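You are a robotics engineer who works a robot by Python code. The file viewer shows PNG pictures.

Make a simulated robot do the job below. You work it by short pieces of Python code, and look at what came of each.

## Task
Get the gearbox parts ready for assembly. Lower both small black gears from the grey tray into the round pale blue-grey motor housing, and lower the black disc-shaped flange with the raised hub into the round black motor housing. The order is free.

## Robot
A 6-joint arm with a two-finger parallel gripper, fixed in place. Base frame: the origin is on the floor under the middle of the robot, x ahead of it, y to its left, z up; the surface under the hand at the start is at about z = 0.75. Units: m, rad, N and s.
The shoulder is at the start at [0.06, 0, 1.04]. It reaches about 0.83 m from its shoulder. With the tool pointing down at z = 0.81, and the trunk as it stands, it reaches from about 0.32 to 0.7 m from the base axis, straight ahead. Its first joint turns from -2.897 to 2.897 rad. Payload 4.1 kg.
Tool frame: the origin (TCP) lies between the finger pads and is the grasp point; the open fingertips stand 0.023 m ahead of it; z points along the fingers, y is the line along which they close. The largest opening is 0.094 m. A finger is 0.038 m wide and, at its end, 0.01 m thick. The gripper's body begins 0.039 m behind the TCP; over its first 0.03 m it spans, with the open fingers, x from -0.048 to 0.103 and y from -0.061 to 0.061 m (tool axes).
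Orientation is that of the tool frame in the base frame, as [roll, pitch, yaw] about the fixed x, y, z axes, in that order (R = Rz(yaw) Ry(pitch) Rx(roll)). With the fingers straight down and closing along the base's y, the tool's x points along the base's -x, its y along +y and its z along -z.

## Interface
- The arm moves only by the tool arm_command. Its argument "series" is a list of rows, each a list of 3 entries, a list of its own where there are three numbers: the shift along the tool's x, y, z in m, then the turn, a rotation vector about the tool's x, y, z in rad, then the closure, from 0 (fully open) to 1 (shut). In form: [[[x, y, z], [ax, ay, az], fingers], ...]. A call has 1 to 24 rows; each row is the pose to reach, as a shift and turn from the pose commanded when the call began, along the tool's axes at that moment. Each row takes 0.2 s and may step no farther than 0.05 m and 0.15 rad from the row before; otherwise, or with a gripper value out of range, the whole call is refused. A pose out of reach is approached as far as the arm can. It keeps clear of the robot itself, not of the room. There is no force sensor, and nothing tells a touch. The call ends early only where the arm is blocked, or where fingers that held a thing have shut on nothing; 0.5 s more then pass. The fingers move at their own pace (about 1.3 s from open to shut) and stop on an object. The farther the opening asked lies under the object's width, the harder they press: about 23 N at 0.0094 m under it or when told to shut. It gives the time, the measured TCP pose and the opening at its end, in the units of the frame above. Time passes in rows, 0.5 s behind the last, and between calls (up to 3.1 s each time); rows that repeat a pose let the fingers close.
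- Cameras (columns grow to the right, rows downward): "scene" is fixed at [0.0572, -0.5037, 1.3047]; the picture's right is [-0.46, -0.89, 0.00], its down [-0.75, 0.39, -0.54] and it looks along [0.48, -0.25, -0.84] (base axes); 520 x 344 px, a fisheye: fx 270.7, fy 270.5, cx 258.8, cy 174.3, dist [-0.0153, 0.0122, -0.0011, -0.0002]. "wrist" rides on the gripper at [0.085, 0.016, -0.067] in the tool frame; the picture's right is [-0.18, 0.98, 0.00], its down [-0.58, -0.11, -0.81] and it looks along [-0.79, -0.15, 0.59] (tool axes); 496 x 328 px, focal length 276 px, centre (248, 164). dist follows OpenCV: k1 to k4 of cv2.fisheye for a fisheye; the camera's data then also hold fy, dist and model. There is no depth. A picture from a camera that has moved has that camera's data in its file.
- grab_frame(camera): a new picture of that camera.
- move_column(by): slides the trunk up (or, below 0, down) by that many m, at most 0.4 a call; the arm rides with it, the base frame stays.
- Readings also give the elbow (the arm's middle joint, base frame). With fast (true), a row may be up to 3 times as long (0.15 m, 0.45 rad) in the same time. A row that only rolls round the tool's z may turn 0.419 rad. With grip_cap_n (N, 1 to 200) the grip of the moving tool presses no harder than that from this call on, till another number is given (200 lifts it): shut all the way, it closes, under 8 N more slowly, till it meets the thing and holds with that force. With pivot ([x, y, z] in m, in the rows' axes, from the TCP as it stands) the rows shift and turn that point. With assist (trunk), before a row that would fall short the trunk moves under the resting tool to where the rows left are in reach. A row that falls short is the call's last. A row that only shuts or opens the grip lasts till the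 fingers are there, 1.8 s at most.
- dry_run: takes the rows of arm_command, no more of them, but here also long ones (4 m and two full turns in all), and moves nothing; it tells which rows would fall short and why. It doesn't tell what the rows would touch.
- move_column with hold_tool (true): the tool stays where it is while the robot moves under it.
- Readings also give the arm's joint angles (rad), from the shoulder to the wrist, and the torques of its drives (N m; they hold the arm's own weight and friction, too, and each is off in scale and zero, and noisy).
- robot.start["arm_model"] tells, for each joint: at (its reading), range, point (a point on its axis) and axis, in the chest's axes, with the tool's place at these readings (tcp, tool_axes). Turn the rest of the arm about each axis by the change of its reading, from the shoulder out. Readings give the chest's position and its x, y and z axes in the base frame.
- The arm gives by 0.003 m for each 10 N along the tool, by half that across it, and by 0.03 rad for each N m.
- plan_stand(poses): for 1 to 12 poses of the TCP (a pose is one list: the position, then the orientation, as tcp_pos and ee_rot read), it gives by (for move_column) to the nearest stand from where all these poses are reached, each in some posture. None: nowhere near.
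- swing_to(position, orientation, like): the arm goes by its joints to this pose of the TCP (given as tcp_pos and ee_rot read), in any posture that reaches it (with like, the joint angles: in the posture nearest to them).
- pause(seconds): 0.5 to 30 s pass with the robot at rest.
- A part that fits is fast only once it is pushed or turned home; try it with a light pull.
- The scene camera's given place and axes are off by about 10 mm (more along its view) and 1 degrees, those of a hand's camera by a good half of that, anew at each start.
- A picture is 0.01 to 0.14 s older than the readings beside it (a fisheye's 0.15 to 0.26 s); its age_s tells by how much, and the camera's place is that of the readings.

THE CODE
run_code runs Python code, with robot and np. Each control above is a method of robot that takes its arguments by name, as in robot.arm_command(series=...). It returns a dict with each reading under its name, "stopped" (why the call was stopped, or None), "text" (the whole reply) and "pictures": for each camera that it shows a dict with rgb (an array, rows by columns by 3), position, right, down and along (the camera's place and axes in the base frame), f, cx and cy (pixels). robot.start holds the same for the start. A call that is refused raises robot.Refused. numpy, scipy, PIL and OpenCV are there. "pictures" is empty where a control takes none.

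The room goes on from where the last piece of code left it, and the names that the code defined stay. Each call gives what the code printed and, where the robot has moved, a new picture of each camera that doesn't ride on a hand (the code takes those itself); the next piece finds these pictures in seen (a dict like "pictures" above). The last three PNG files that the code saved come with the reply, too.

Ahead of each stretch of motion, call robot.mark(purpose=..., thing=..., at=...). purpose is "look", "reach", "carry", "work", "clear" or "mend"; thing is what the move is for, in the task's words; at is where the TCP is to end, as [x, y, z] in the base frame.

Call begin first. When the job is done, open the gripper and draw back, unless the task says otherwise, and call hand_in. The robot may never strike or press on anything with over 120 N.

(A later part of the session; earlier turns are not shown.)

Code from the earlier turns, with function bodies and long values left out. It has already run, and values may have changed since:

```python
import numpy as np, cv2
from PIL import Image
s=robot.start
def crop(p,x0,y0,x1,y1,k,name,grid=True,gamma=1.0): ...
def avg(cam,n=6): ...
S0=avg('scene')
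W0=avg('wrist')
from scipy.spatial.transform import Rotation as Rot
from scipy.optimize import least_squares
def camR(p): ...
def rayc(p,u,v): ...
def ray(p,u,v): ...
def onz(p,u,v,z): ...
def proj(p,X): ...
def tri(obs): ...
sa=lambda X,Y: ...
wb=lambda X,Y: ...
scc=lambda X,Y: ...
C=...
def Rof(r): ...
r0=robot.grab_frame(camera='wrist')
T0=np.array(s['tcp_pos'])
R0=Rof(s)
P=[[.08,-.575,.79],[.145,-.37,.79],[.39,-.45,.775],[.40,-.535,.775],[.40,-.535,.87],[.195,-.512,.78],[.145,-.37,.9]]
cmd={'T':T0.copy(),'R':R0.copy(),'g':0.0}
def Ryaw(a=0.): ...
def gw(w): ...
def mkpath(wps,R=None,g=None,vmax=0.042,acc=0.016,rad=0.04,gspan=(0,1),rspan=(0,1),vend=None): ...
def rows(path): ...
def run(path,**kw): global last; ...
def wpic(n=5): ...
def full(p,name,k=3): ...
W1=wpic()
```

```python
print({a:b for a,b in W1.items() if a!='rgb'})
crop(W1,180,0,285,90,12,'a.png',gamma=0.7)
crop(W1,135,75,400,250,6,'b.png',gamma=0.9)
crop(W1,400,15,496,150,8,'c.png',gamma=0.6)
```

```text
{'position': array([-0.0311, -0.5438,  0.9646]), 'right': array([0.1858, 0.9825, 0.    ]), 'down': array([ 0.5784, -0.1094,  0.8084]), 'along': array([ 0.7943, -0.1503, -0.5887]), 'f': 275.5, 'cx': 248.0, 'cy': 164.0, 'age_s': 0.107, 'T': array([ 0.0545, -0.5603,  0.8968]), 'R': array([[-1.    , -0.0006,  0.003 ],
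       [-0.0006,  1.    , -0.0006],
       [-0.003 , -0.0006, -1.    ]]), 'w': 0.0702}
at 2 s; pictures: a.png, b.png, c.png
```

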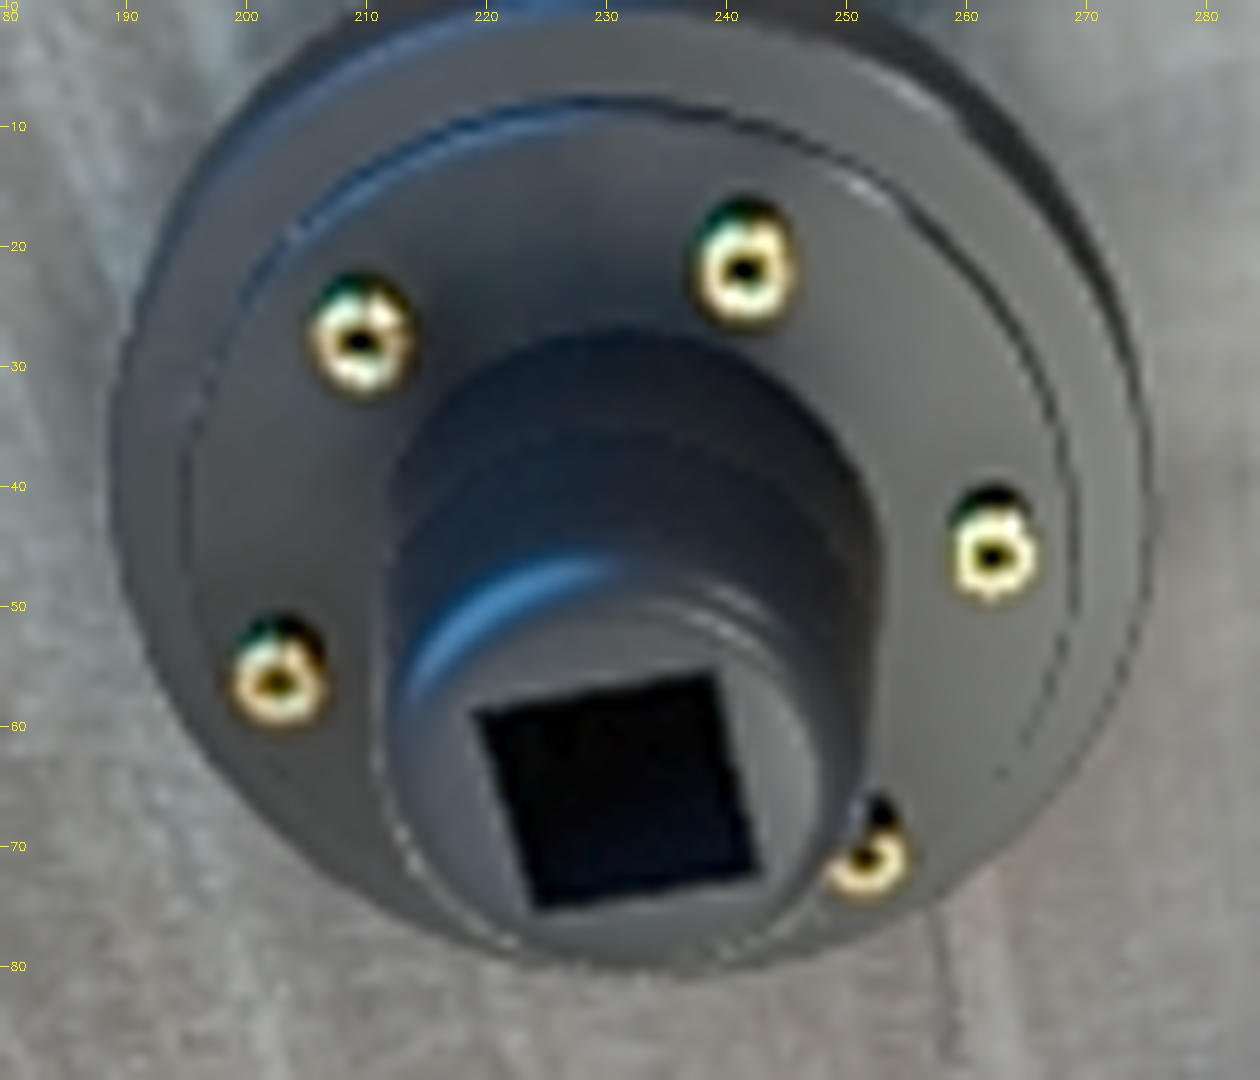

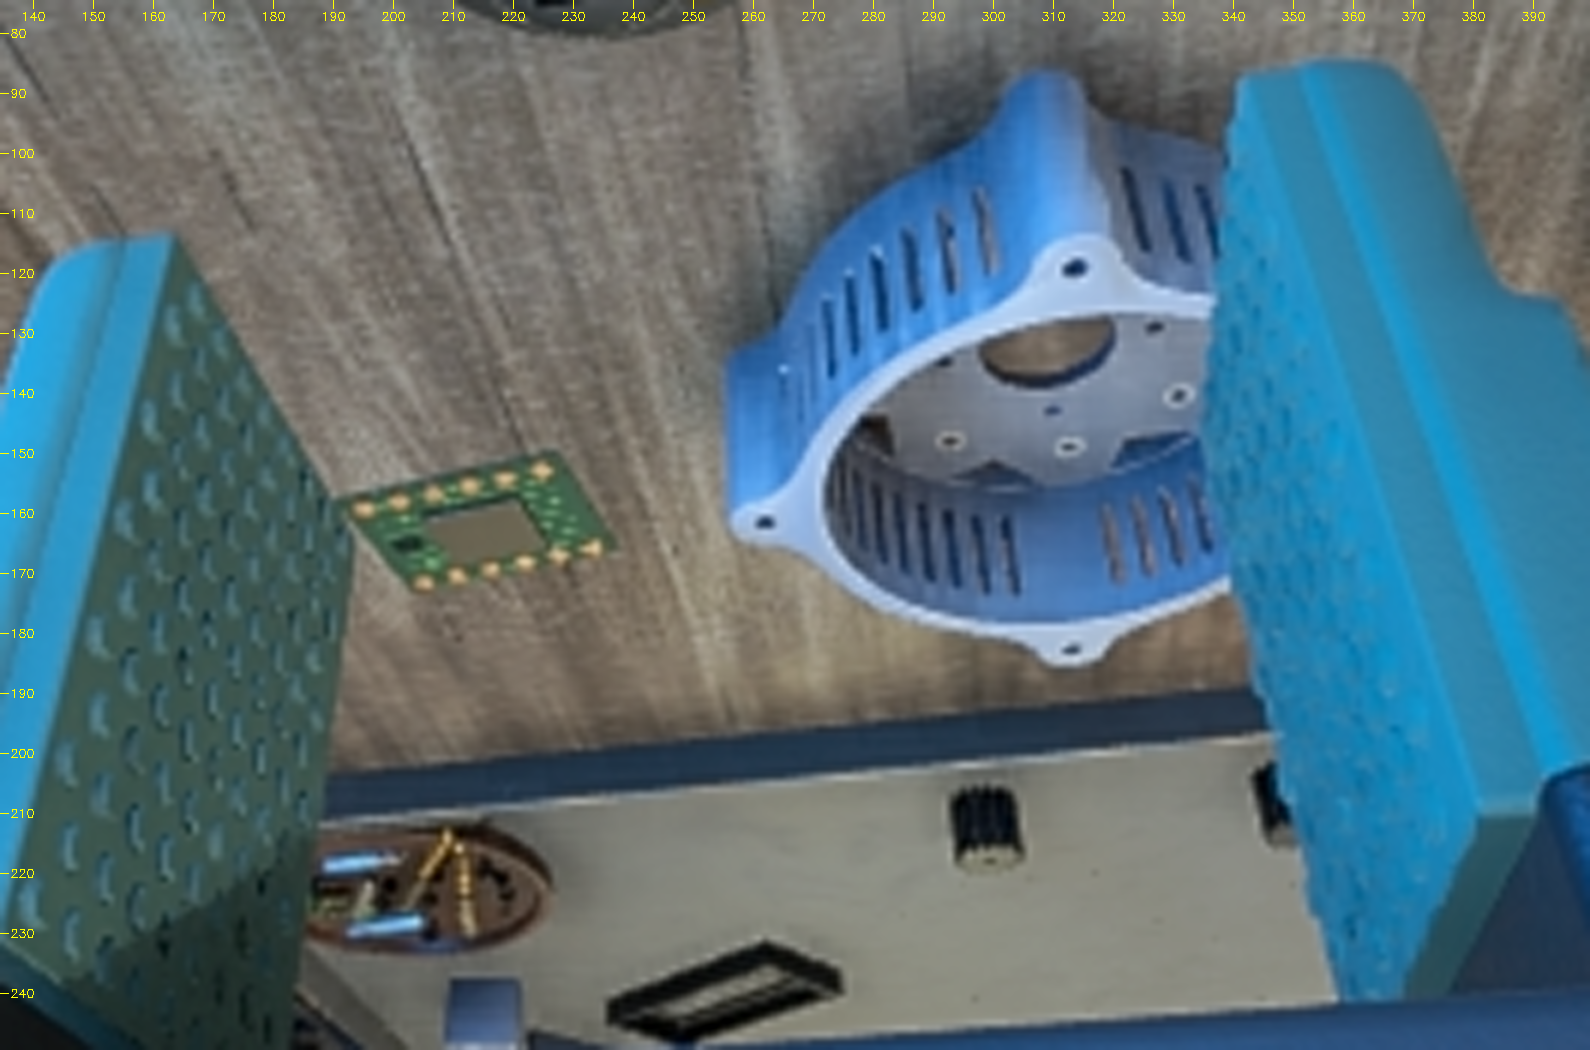

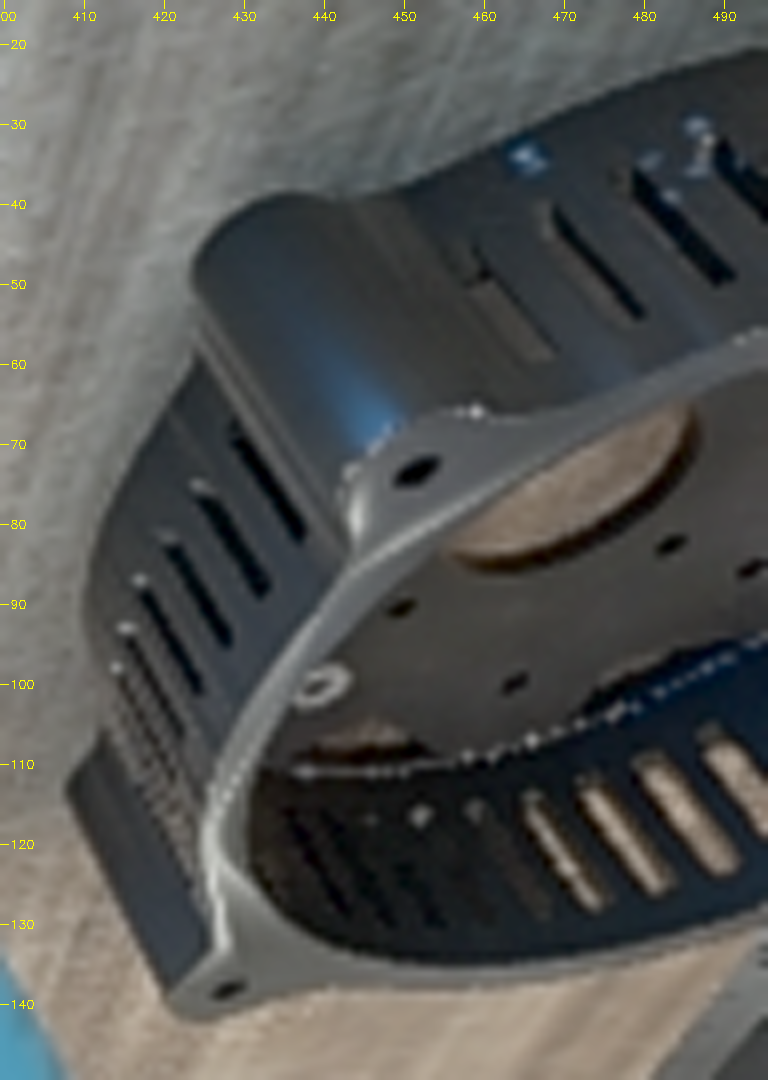

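```python
def cc(x0,y0,k): return lambda X,Y:(x0+X/k-.5,y0+Y/k-.5)
views={'S':S0,'W0':W0,'W1':W1}
obs=[]
for k,(a,b) in C.items():
    if k in('p1','p2'): continue
    sg=1.0 if k in('k3','g1','bc','kc','fh') else .4
    obs+=[(k,'S',a,sg),(k,'W0',b,sg)]
obs+=[('p1','W0',wb(222,728),.4),('p2','W0',wb(348,691),.4),('p3','W0',wb(407,767),.4),('p4','W0',wb(286,801),.4),
      ('p1','S',sa(1212,26),.4),('p2','S',sa(1090,108),.4),('p3','S',sa(1028,22),.4)]
a1=cc(180,0,12);b1=cc(135,75,6);c1=cc(400,15,8)
for k,uv in {'f1':a1(278,682),'f2':a1(361,342),'f3':a1(744,270),'f4':a1(992,555),'f5':a1(866,858),'fh':a1(621,794),
  'b1':b1(1071,650),'b2':b1(766,522),'b3':b1(1074,267),'p1':b1(364,509),'p2':b1(541,470),'p3':b1(592,547),'p4':b1(424,583),'g2':b1(990,859),'k2':c1(417,471),'k1':c1(229,990)}.items():
    obs.append((k,'W1',uv,.35))
fa=cc(40,105,7);fb=cc(345,65,7)
# finger corners: (view, side, which)
fobs=[('W0',-1,'n',fa(683,91)),('W0',-1,'f',fa(926,428)),('W0',-1,'b',fa(412,897)),('W0',1,'n',fb(211,121)),('W0',1,'f',fb(109,540)),('W0',1,'b',fb(597,978)),
      ('W1',-1,'n',b1(173,233)),('W1',-1,'f',b1(354,535)),('W1',1,'n',b1(1241,74)),('W1',1,'f',b1(1201,420)),('W1',1,'b',b1(1479,815))]
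samez=[['b1','b2','b3','b4'],['k1','k2','k3','k4'],['f1','f2','f3','f4','f5'],['p1','p2','p3','p4']]
Mp=R0.T@(W0['position']-T0);MR=R0.T@camR(W0)
Mp=(Mp+W1['R'].T@(W1['position']-W1['T']))/2
def corr(p,x):
    q=dict(p);Rc=camR(p);U,_,Vt=np.linalg.svd(Rc);Rc=U@Vt
    q['position']=p['position']+Rc@x[3:6];Rn=Rc@Rot.from_rotvec(x[:3]).as_matrix()
    q['right'],q['down'],q['along']=Rn.T
    q['f']=p['f']*(1+x[6])
    if 'fy' in p:q['fy']=p['fy']*(1+x[6])
    return q
TOOLCAM={'position':Mp,'right':MR[:,0],'down':MR[:,1],'along':MR[:,2],'f':W0['f'],'cx':W0['cx'],'cy':W0['cy']}
def ba(usef=True,verbose=True):
    global xw,xs,PT,fing,dv
    names=sorted({o[0] for o in obs})
    X0=np.array([tri([(views[o[1]],o[2]) for o in obs if o[0]==n])[0] for n in names])
    wv=[v for v in views if v!='S']
    def res(x,det=False):
        xw,xs,fg=x[:7],x[7:14],x[14:18];d=x[18:18+6*len(wv)].reshape(-1,6);X=dict(zip(names,x[18+6*len(wv):].reshape(-1,3)))
        V={'S':corr(S0,xs)}
        for i,v in enumerate(wv):V[v]=corr(views[v],xw+np.r_[d[i],0])
        r=[(proj(V[v],X[n])[0]-uv)/sg for n,v,uv,sg in obs]
        tc=corr(TOOLCAM,xw)
        rf=[(proj(tc,np.array([fg[0]*(-1 if w=='f' else 1),sd*(views[v]['w']/2+fg[1]),fg[3] if w=='b' else fg[2]]))[0]-uv)/(1.0 if w=='f' else .6) for v,sd,w,uv in fobs]
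        if det: return r,rf
        if usef:r+=rf
        r+=[xw/np.r_[[.008]*3,[.004]*3,.004],xs/np.r_[[.014]*3,.008,.008,.014,.004],(fg-[.018,0.0003,.023,-.023])/[.002,.0007,.0007,.004],(d/np.r_[[.0008]*3,[.0003]*3]).ravel()]
        for g in samez:
            z=np.array([X[n][2] for n in g]);r.append((z-z.mean())/.0002)
        return np.concatenate(r)
    x0=np.r_[np.zeros(14),.018,0,.023,-.023,np.zeros(6*len(wv)),X0.ravel()]
    o=least_squares(res,x0,x_scale=1e-3,loss='soft_l1',f_scale=2)
    sd=np.sqrt(np.diag(np.linalg.inv(o.jac.T@o.jac)))
    xw,xs,fing=o.x[:7],o.x[7:14],o.x[14:18];k=18+6*len(wv)
    PT=dict(zip(names,o.x[k:].reshape(-1,3)))
    print('cost',o.cost,'n',len(o.fun)-len(o.x));print('xw',xw,sd[:7]);print('xs',xs);print('fing',fing)
    if verbose:
        for n,e in zip(names,sd[k:].reshape(-1,3)):print(n,PT[n],e)
    r,rf=res(o.x,True)
    print([(a[0],a[1],b.round(1)) for a,b in zip(obs,r) if np.abs(b).max()>2]);print([b.round(1).tolist() for b in rf])
ba(False);ba(True)
```

```text
cost 8.385353644165612 n 69
xw [ 0.0023 -0.0011  0.0046  0.0003 -0.0012 -0.0011 -0.0006] [0.0037 0.004  0.0049 0.0037 0.0038 0.0039 0.0036]
xs [-0.0004  0.0074  0.0057 -0.0008 -0.0067  0.0081  0.0001]
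fing [ 0.018   0.0003  0.023  -0.023 ]
b1 [ 0.2547 -0.5193  0.7892] [0.0042 0.004  0.0041]
b2 [ 0.201  -0.5724  0.7892] [0.004  0.0039 0.0041]
b3 [ 0.1476 -0.5186  0.7892] [0.004  0.0039 0.0041]
b4 [ 0.2014 -0.4655  0.7892] [0.0041 0.004  0.0041]
bc [ 0.2012 -0.519   0.7556] [0.0051 0.0043 0.007 ]
f1 [ 0.0829 -0.6012  0.7683] [0.004  0.0038 0.0042]
f2 [ 0.0625 -0.5891  0.7682] [0.004  0.0038 0.0042]
f3 [ 0.0627 -0.5656  0.7682] [0.004  0.0038 0.0042]
f4 [ 0.0832 -0.5539  0.7683] [0.004  0.0038 0.0042]
f5 [ 0.1036 -0.5658  0.7683] [0.0041 0.0038 0.0042]
fh [ 0.0836 -0.5776  0.7864] [0.0043 0.0038 0.0048]
g1 [ 0.3851 -0.4588  0.7706] [0.0074 0.0046 0.008 ]
g2 [ 0.3856 -0.5387  0.7718] [0.0048 0.0043 0.0045]
k1 [ 0.1943 -0.4113  0.7899] [0.0042 0.004  0.0041]
k2 [ 0.119  -0.4181  0.79  ] [0.0041 0.0039 0.0041]
k3 [ 0.1121 -0.3427  0.7899] [0.0044 0.0041 0.0041]
k4 [ 0.1872 -0.3355  0.7899] [0.0044 0.004  0.0041]
kc [ 0.1532 -0.3772  0.7559] [0.005  0.0042 0.0069]
p1 [ 0.2276 -0.661   0.7532] [0.0042 0.004  0.0043]
p2 [ 0.2222 -0.6208  0.7531] [0.0042 0.004  0.0043]
p3 [ 0.2512 -0.617   0.7531] [0.0043 0.004  0.0043]
p4 [ 0.2567 -0.6571  0.7531] [0.0043 0.0041 0.0043]
[]
[[-13.1, -21.8], [-6.5, -10.0], [-7.5, -54.8], [-23.0, -24.4], [-9.5, -9.7], [-45.9, -62.4], [-13.6, -21.8], [-7.0, -10.7], [-21.6, -24.1], [-9.5, -9.3], [-39.3, -64.6]]
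cost 17.237254779336855 n 91
xw [ 0.003   0.0005  0.0032 -0.0039 -0.0067  0.0016 -0.0023] [0.0027 0.0026 0.0018 0.0003 0.0007 0.0013 0.0035]
xs [-0.0021  0.0087  0.0025  0.002  -0.0043  0.0129  0.0002]
fing [ 0.0174  0.0003  0.023  -0.0278]
b1 [ 0.2527 -0.5226  0.783 ] [0.0018 0.0009 0.0015]
b2 [ 0.199  -0.5759  0.7831] [0.0016 0.0008 0.0015]
b3 [ 0.1455 -0.5221  0.7831] [0.0014 0.0007 0.0015]
b4 [ 0.1992 -0.4688  0.7831] [0.0015 0.0009 0.0016]
bc [ 0.1991 -0.5224  0.7494] [0.0034 0.0018 0.0059]
f1 [ 0.0809 -0.6049  0.7622] [0.0014 0.0007 0.0019]
f2 [ 0.0605 -0.5928  0.7621] [0.0013 0.0006 0.0019]
f3 [ 0.0606 -0.5693  0.7621] [0.0013 0.0005 0.0019]
f4 [ 0.0811 -0.5576  0.7622] [0.0014 0.0006 0.0019]
f5 [ 0.1016 -0.5694  0.7622] [0.0015 0.0006 0.0019]
fh [ 0.0816 -0.5813  0.7803] [0.002  0.0007 0.0029]
g1 [ 0.3826 -0.4618  0.7646] [0.0062 0.0021 0.0069]
g2 [ 0.3834 -0.5416  0.7657] [0.0027 0.0013 0.0022]
k1 [ 0.192  -0.4146  0.7837] [0.0015 0.0009 0.0014]
k2 [ 0.1167 -0.4216  0.7838] [0.0012 0.0008 0.0014]
k3 [ 0.1096 -0.3461  0.7838] [0.0017 0.0014 0.0014]
k4 [ 0.1847 -0.3388  0.7838] [0.0015 0.0011 0.0014]
kc [ 0.1508 -0.3806  0.7497] [0.003  0.0016 0.0058]
p1 [ 0.2258 -0.6645  0.747 ] [0.0019 0.0011 0.0019]
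p2 [ 0.2203 -0.6243  0.747 ] [0.0019 0.0009 0.0019]
p3 [ 0.2492 -0.6204  0.7469] [0.002  0.001  0.0019]
p4 [ 0.2549 -0.6605  0.747 ] [0.0021 0.0011 0.0019]
[]
[[-0.0, -0.2], [-0.8, -0.2], [0.1, 0.9], [0.0, -0.4], [1.3, 0.9], [-0.6, 1.1], [0.5, 0.1], [-0.7, -0.8], [0.0, -0.4], [0.6, 1.2], [-0.0, -2.2]]
at 2 s; pictures: none, as the robot has not moved
```

```python
def CW(p): return corr(p,xw)
def circ(c,r,z,n=90):
    t=np.linspace(0,2*np.pi,n);return np.c_[c[0]+r*np.cos(t),c[1]+r*np.sin(t),np.full(n,z)]
def over(p,box,k,curves,name,gamma=.7):
    im=crop(p,*box,k,name,gamma=gamma)
    cols=[(255,0,0),(0,255,0),(255,255,0),(255,0,255),(0,255,255),(255,128,0)]
    for i,c in enumerate(curves):
        uv=(proj(p,c)-box[:2]+.5)*k
        for q in uv: cv2.circle(im,(int(q[0]),int(q[1])),1,cols[i%6],-1)
    Image.fromarray(im).save(name)
FC=(PT['f1']+PT['f4']+PT['f2']+PT['f5'])/4
BC=np.mean([PT['b%d'%i] for i in (1,2,3,4)],0);KC=np.mean([PT['k%d'%i] for i in (1,2,3,4)],0)
print(FC,BC,KC)
w1=CW(W1)
for nm,pts in {'disc':[(108,470),(1152,500),(300,868),(960,900),(900,90),(330,75)],'step':[(185,470),(1075,520),(600,103),(300,232),(860,186)],'hubbase':[(625,326),(450,400),(800,410),(880,540)],'hubtop':[(621,794)],'ring':[(625,425),(470,480),(790,485)],'bottom':[(1020,120),(300,45),(860,8)]}.items():
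    for z in np.arange(.746,.786,.004):
        print(nm,round(z,3),np.array([np.linalg.norm((onz(w1,*a1(*q),z)-FC)[:2]) for q in pts]))
over(w1,(180,0,285,90),10,[circ(FC,.0365,.757),circ(FC,.0165,.759),circ(FC,.015,.778),circ(FC,.0365,.747)],'a.png')
over(CW(W0),(165,0,325,125),9,[circ(BC,.0435,.783),circ(BC,.012,.749),circ(KC,.046,.784),circ(KC,.012,.749),circ(KC,.046,.749),circ(BC,.0435,.749)],'b.png')
```

```text
[ 0.081  -0.5812  0.7622] [ 0.1991 -0.5223  0.7831] [ 0.1508 -0.3803  0.7838]
disc 0.746 [0.0355 0.0347 0.0401 0.04   0.0304 0.0314]
disc 0.75 [0.0348 0.0343 0.0375 0.0376 0.0319 0.0326]
disc 0.754 [0.0342 0.034  0.035  0.0352 0.0333 0.0339]
disc 0.758 [0.0337 0.0339 0.0325 0.0329 0.0348 0.0352]
disc 0.762 [0.0334 0.0339 0.0302 0.0307 0.0364 0.0365]
disc 0.766 [0.0333 0.0341 0.0279 0.0286 0.0379 0.0379]
disc 0.77 [0.0334 0.0344 0.0258 0.0266 0.0395 0.0393]
disc 0.774 [0.0337 0.0349 0.0238 0.0249 0.0411 0.0408]
disc 0.778 [0.0341 0.0356 0.0221 0.0233 0.0427 0.0423]
disc 0.782 [0.0347 0.0364 0.0206 0.0221 0.0443 0.0438]
disc 0.786 [0.0354 0.0373 0.0194 0.0211 0.0459 0.0454]
step 0.746 [0.0303 0.0297 0.0244 0.0265 0.0244]
step 0.75 [0.0297 0.0293 0.0262 0.0273 0.0259]
step 0.754 [0.0293 0.029  0.028  0.0283 0.0275]
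step 0.758 [0.029  0.0289 0.0298 0.0293 0.029 ]
step 0.762 [0.0289 0.029  0.0316 0.0305 0.0307]
step 0.766 [0.029  0.0293 0.0334 0.0317 0.0323]
step 0.77 [0.0294 0.0298 0.0352 0.033  0.034 ]
step 0.774 [0.0299 0.0304 0.037  0.0344 0.0357]
step 0.778 [0.0305 0.0312 0.0388 0.0358 0.0374]
step 0.782 [0.0314 0.0322 0.0406 0.0374 0.0392]
step 0.786 [0.0324 0.0332 0.0424 0.0389 0.0409]
hubbase 0.746 [0.0107 0.0134 0.012  0.0168]
hubbase 0.75 [0.0127 0.0141 0.0131 0.0164]
hubbase 0.754 [0.0148 0.0151 0.0144 0.0162]
hubbase 0.758 [0.0168 0.0163 0.0159 0.0164]
hubbase 0.762 [0.0189 0.0177 0.0176 0.0168]
hubbase 0.766 [0.021  0.0192 0.0193 0.0176]
hubbase 0.77 [0.023  0.0209 0.0211 0.0187]
hubbase 0.774 [0.0251 0.0227 0.023  0.02  ]
hubbase 0.778 [0.0271 0.0245 0.0249 0.0214]
hubbase 0.782 [0.0292 0.0264 0.0269 0.023 ]
hubbase 0.786 [0.0313 0.0283 0.0289 0.0247]
hubtop 0.746 [0.0239]
hubtop 0.75 [0.0212]
hubtop 0.754 [0.0184]
hubtop 0.758 [0.0157]
hubtop 0.762 [0.013]
hubtop 0.766 [0.0103]
hubtop 0.77 [0.0076]
hubtop 0.774 [0.0049]
hubtop 0.778 [0.0021]
hubtop 0.782 [0.0006]
hubtop 0.786 [0.0033]
ring 0.746 [0.0041 0.0113 0.0102]
ring 0.75 [0.0062 0.0111 0.0105]
ring 0.754 [0.0084 0.0115 0.0112]
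ring 0.758 [0.0106 0.0122 0.0123]
ring 0.762 [0.0128 0.0133 0.0137]
ring 0.766 [0.015  0.0147 0.0152]
ring 0.77 [0.0172 0.0163 0.017 ]
ring 0.774 [0.0193 0.018  0.0188]
ring 0.778 [0.0215 0.0199 0.0208]
ring 0.782 [0.0237 0.0218 0.0228]
ring 0.786 [0.0259 0.0238 0.0248]
bottom 0.746 [0.0339 0.0338 0.0332]
bottom 0.75 [0.035  0.0349 0.0347]
bottom 0.754 [0.0362 0.0361 0.0363]
bottom 0.758 [0.0374 0.0373 0.0378]
bottom 0.762 [0.0387 0.0386 0.0394]
bottom 0.766 [0.04   0.0399 0.0409]
bottom 0.77 [0.0414 0.0413 0.0425]
bottom 0.774 [0.0427 0.0427 0.0441]
bottom 0.778 [0.0442 0.0441 0.0457]
bottom 0.782 [0.0456 0.0456 0.0473]
bottom 0.786 [0.0471 0.0471 0.0489]
at 2 s; pictures: a.png, b.png
```

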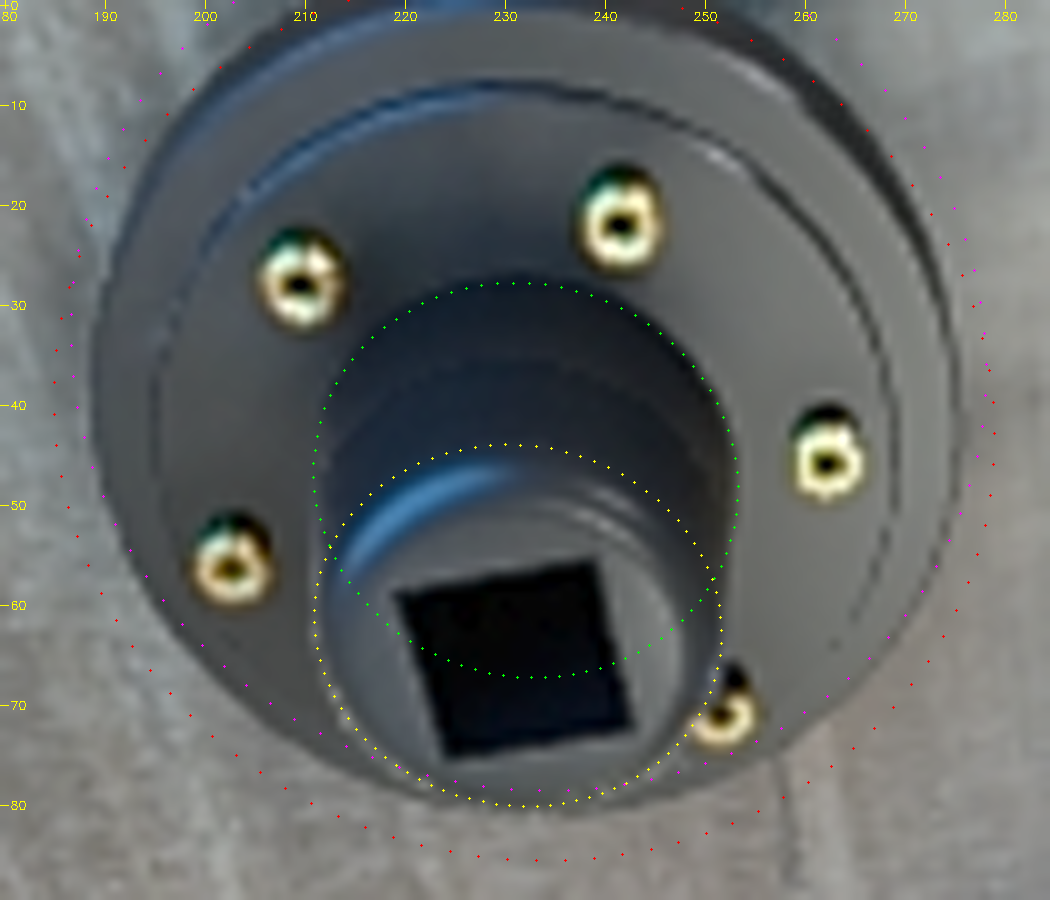

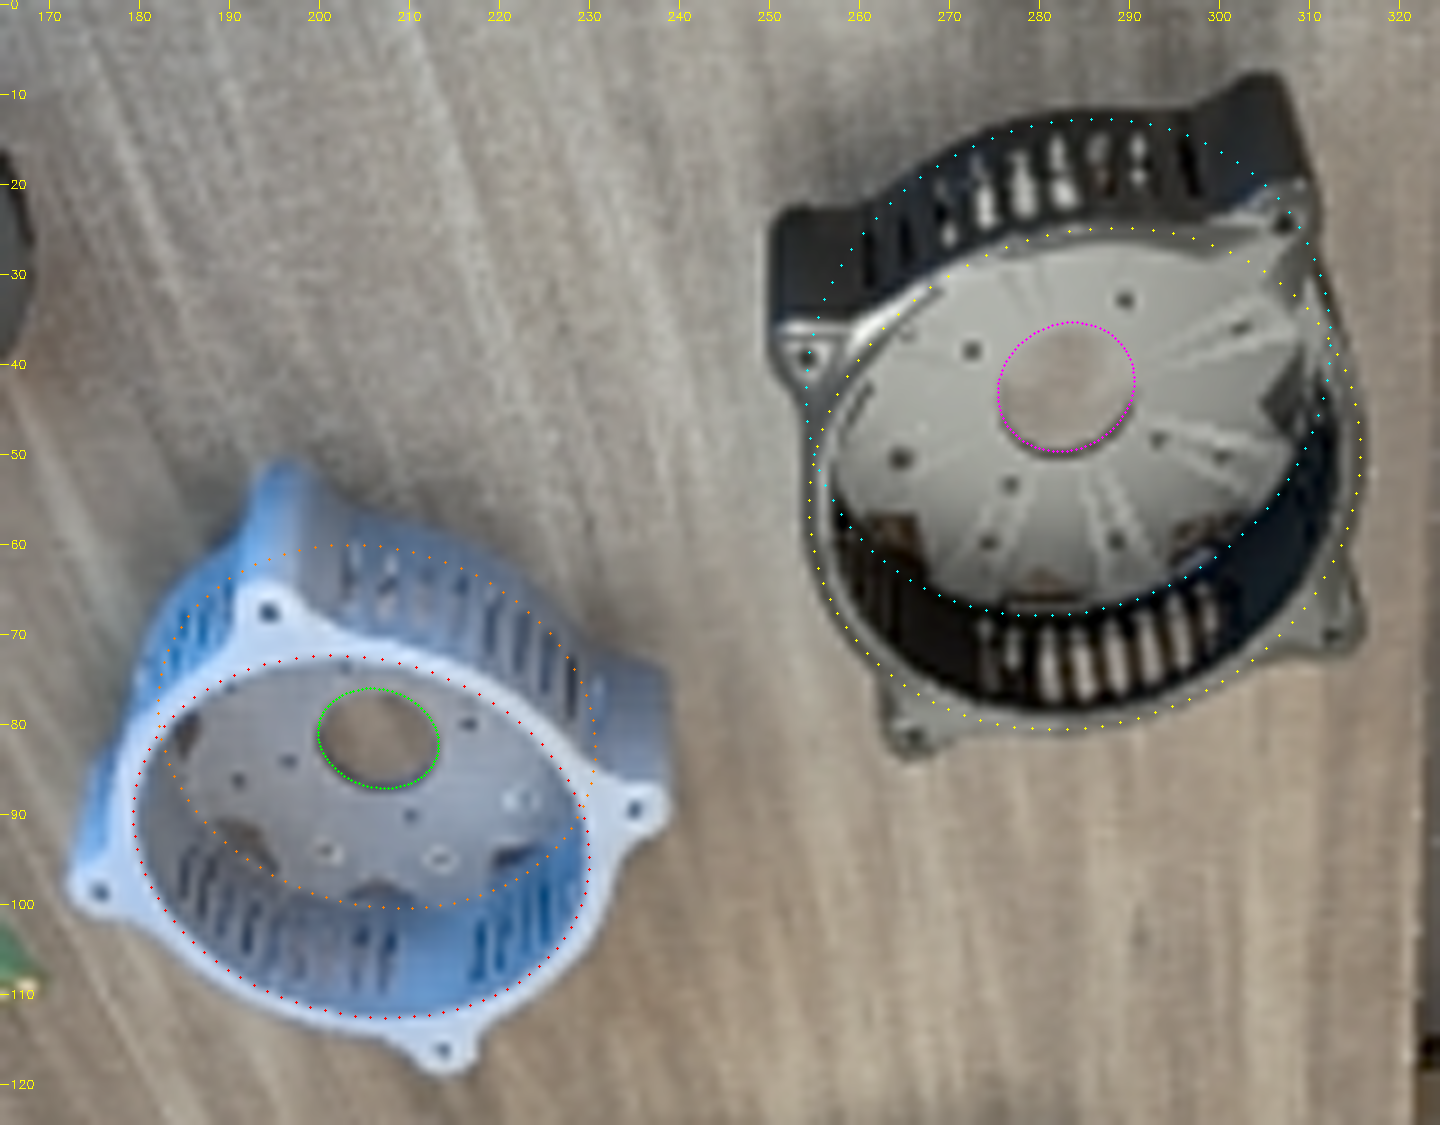

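```python
Mp=np.array([.0848,.0161,-.067]);TOOLCAM['position']=Mp
def toolpose(p):
    R=camR(p)@MR.T;U,_,Vt=np.linalg.svd(R);R=U@Vt
    return p['position']-R@Mp,R
robot.mark(purpose='reach',thing='black disc-shaped flange',at=[0.081,-0.581,0.791])
run(mkpath([[0.0815,-0.581,0.84],[0.0815,-0.581,0.7925]],g=gw(0.048),gspan=(0,.6),vend=.009))
W2=wpic();print(toolpose(W2));full(W2,'a.png')
over(CW(W2),(160,70,340,200),8,[circ(FC,.034,.756),circ(FC,.0148,.779),np.array([PT['f%d'%i] for i in range(1,6)])],'b.png')
```

```text
7 rows; cmd [ 0.0815 -0.581   0.7925] stopped None
time: 4.0
tcp_pos: [0.0817, -0.58, 0.7914]
ee_rot: [3.138, 0.005, 3.14]
width: 0.0473
joint angles: [1.534, 1.103, 0.0, 1.134, 0.005, 0.906, -1.536]
joint torques: [-0.86, -20.85, 0.11, -6.46, -0.05, -0.11, -0.04]
elbow: [0.0735, -0.2961, 1.1517]
joints allow a turn about the tool's z of: [4.538, -1.396]
trunk travel left (down, up): [-0.47, 0.12]
chest position: [0.0004, 0.0001, 1.0404]
chest axes: [[1.0, 0.0, 0.0], [0.0, 1.0, 0.0002], [0.0, -0.0002, 1.0]]
(array([ 0.0824, -0.5809,  0.7913]), array([[-1.    , -0.0006,  0.0025],
       [-0.0006,  1.    ,  0.0018],
       [-0.0026,  0.0018, -1.    ]]))
at 4 s; pictures: scene, a.png, b.png
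```

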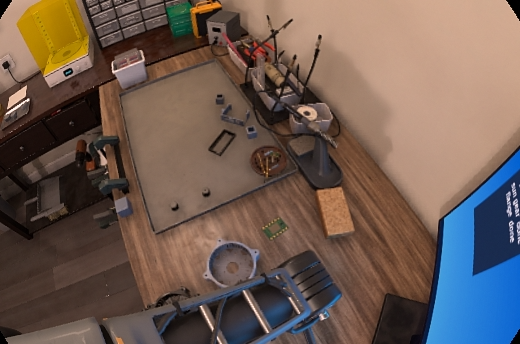

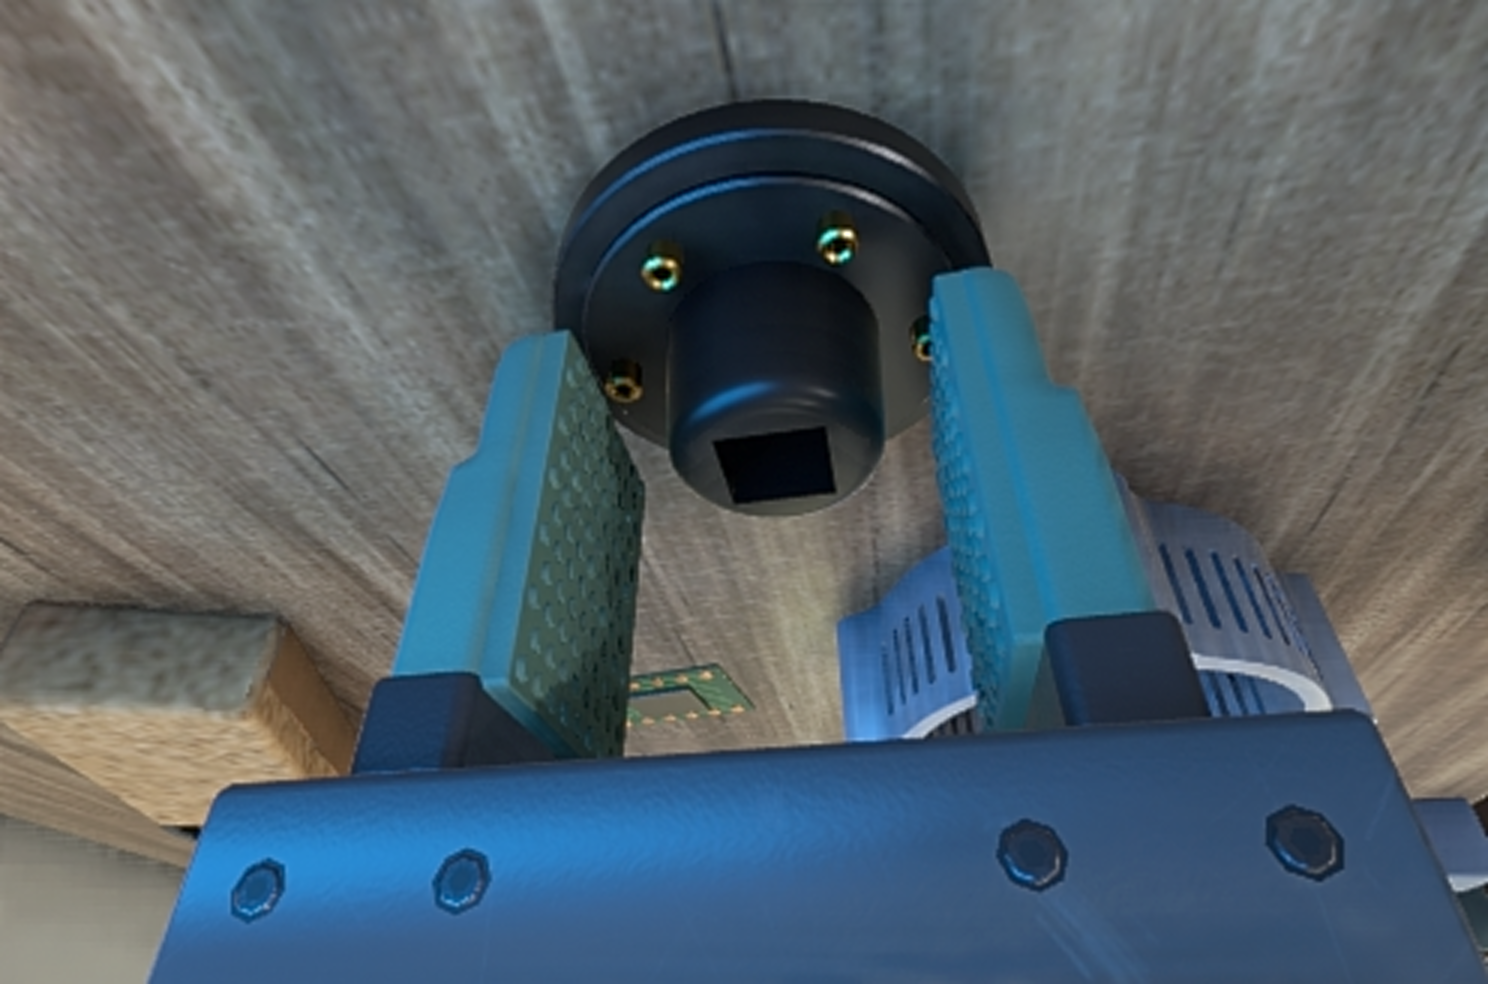

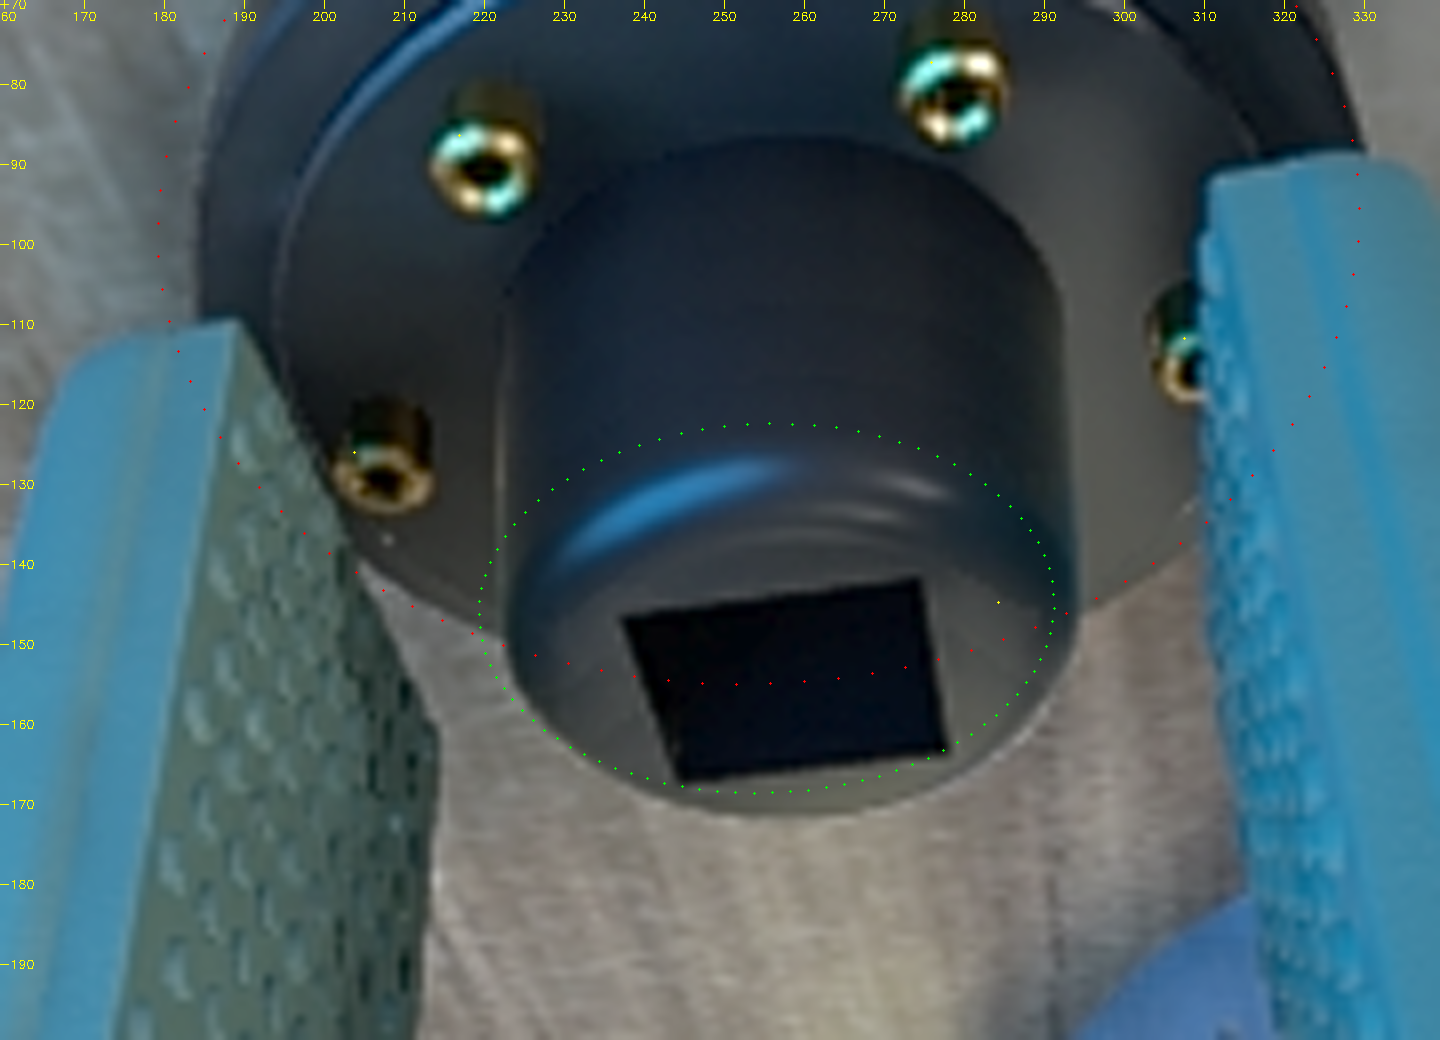

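```python
Mp=np.array([.0846,.0161,-.0669]);TOOLCAM['position']=Mp
r=run([(cmd['T'],cmd['R'],1.0)])
if 0.024<r['width']<0.035:
    W3=wpic()
    robot.mark(purpose='carry',thing='black disc-shaped flange',at=[0.151,-0.380,0.845])
    run(mkpath([[0.0815,-0.581,0.868],[0.151,-0.3803,0.868],[0.151,-0.3803,0.845]],rad=.035,acc=.012,vmax=.038))
    W4=wpic();print(toolpose(W4));full(W3,'a.png');full(W4,'b.png')
    over(CW(W4),(130,0,400,180),6,[circ(KC,.0425,.784),np.array([PT['k%d'%i] for i in range(1,5)])],'c.png')
```

```text
1 rows; cmd [ 0.0815 -0.581   0.7925] stopped None
time: 5.1
tcp_pos: [0.0813, -0.5812, 0.7914]
ee_rot: [3.139, 0.005, 3.14]
width: 0.0309
joint angles: [1.536, 1.103, 0.0, 1.136, 0.005, 0.904, -1.538]
joint torques: [-0.46, -20.32, 0.16, -6.63, -0.05, -0.12, -0.02]
elbow: [0.0695, -0.2955, 1.1499]
joints allow a turn about the tool's z of: [4.538, -1.396]
trunk travel left (down, up): [-0.47, 0.12]
chest position: [0.0004, 0.0002, 1.0404]
chest axes: [[1.0, 0.0, 0.0], [0.0, 1.0, 0.0001], [0.0, -0.0001, 1.0]]
11 rows; cmd [ 0.151  -0.3803  0.845 ] stopped None
time: 7.6
tcp_pos: [0.1512, -0.3792, 0.8427]
ee_rot: [3.138, 0.005, 3.14]
width: 0.0309
joint angles: [1.337, 0.525, 0.0, 2.082, 0.009, 0.538, -1.342]
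joint torques: [-0.66, -13.91, 0.41, -4.79, -0.01, -0.07, -0.09]
elbow: [0.1035, -0.1836, 1.2906]
joints allow a turn about the tool's z of: [4.363, -1.571]
trunk travel left (down, up): [-0.47, 0.12]
chest position: [0.0004, 0.0001, 1.0404]
chest axes: [[1.0, 0.0, 0.0], [0.0, 1.0, 0.0002], [0.0, -0.0002, 1.0]]
(array([ 0.1513, -0.3801,  0.8436]), array([[-1.    ,  0.0037,  0.0035],
       [ 0.0037,  1.    , -0.0003],
       [-0.0035, -0.0002, -1.    ]]))
at 8 s; pictures: scene, a.png, b.png, c.png
```

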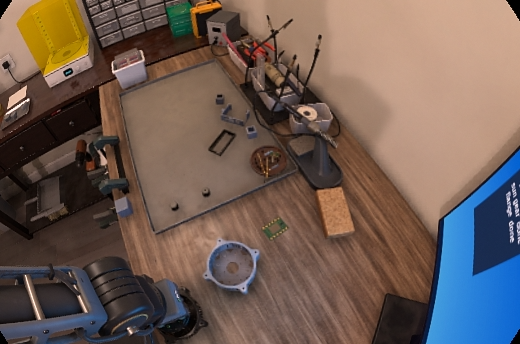

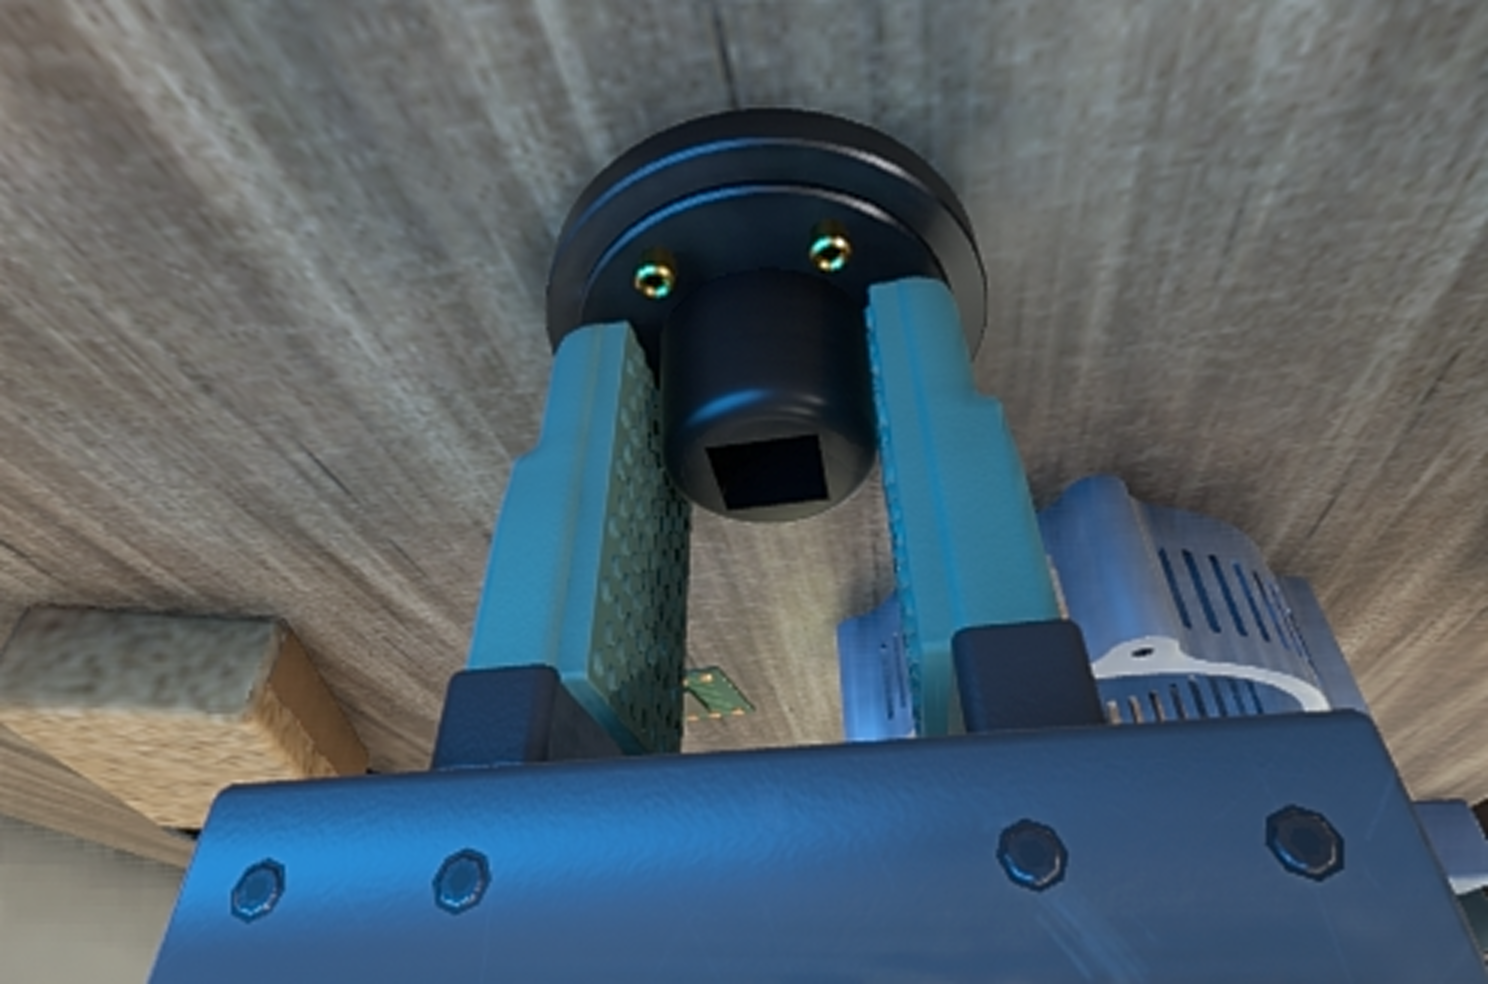

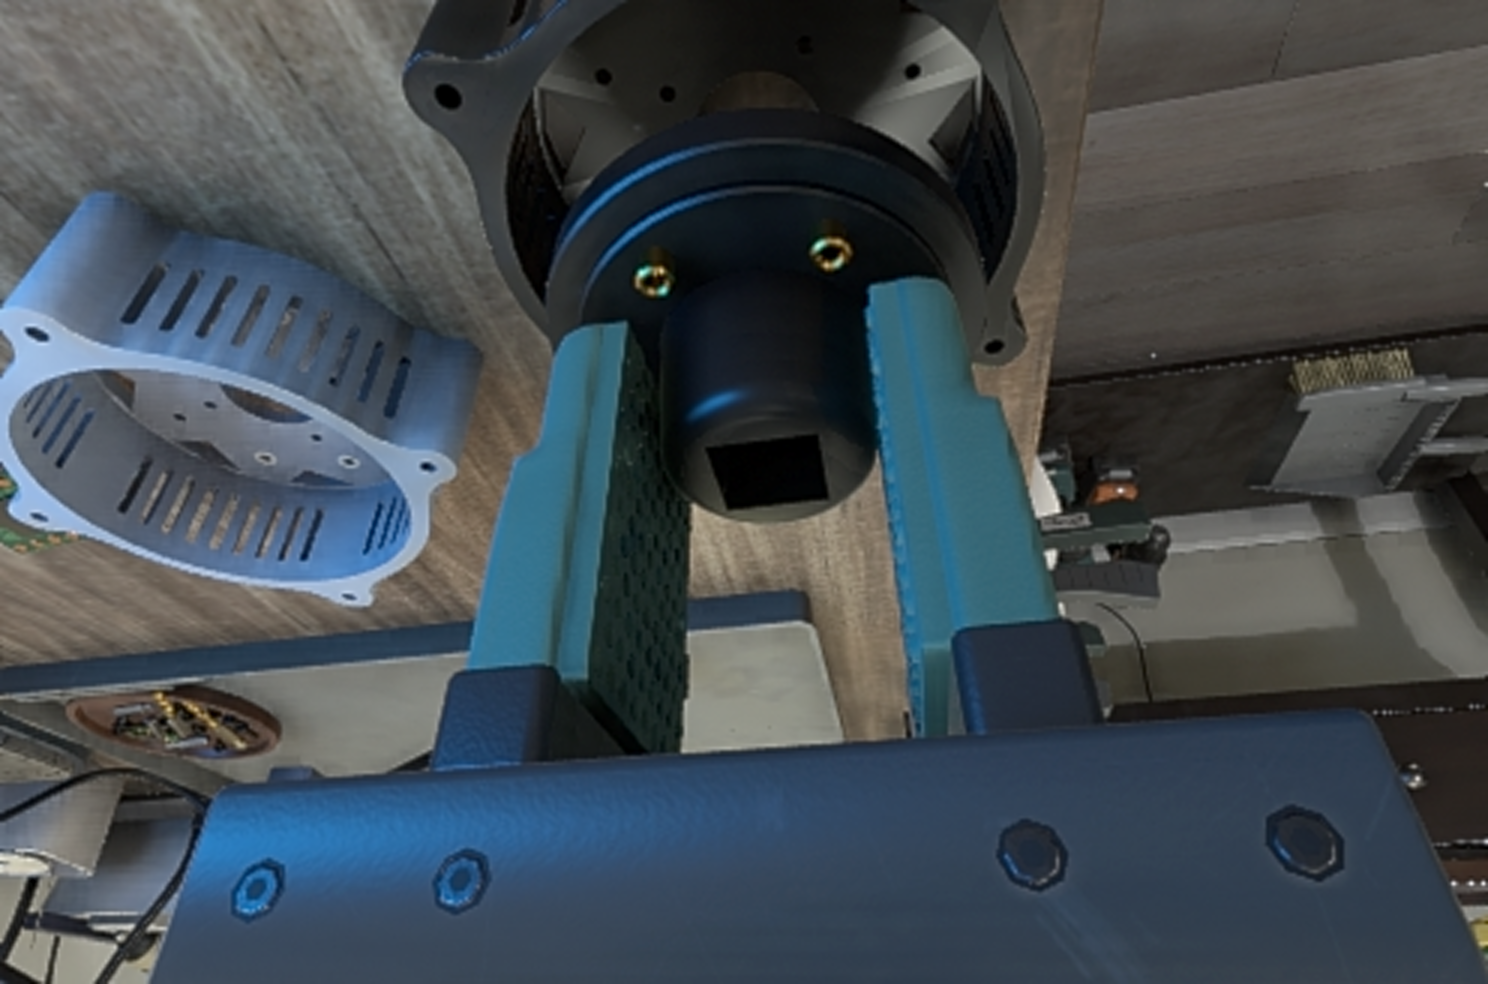

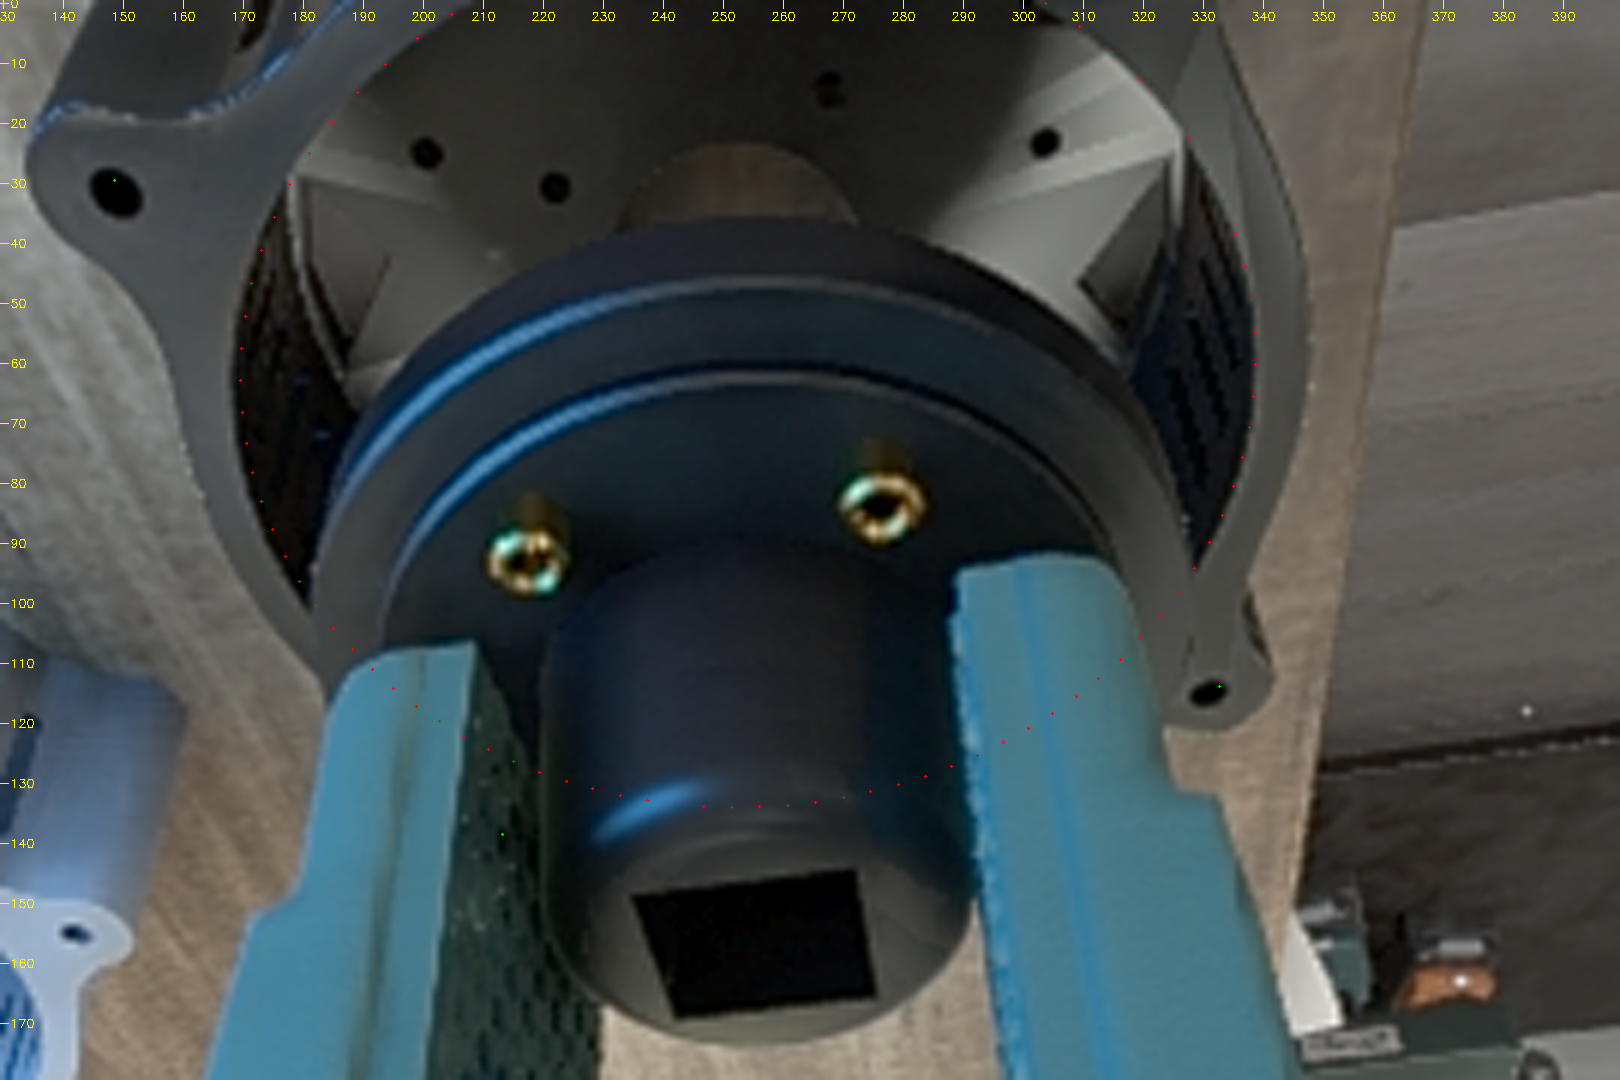

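```python
crop(W4,0,55,170,210,8,'a.png',gamma=.9)
crop(W2,200,130,460,255,6,'b.png',gamma=.8)
```

```text
at 8 s; pictures: a.png, b.png
```

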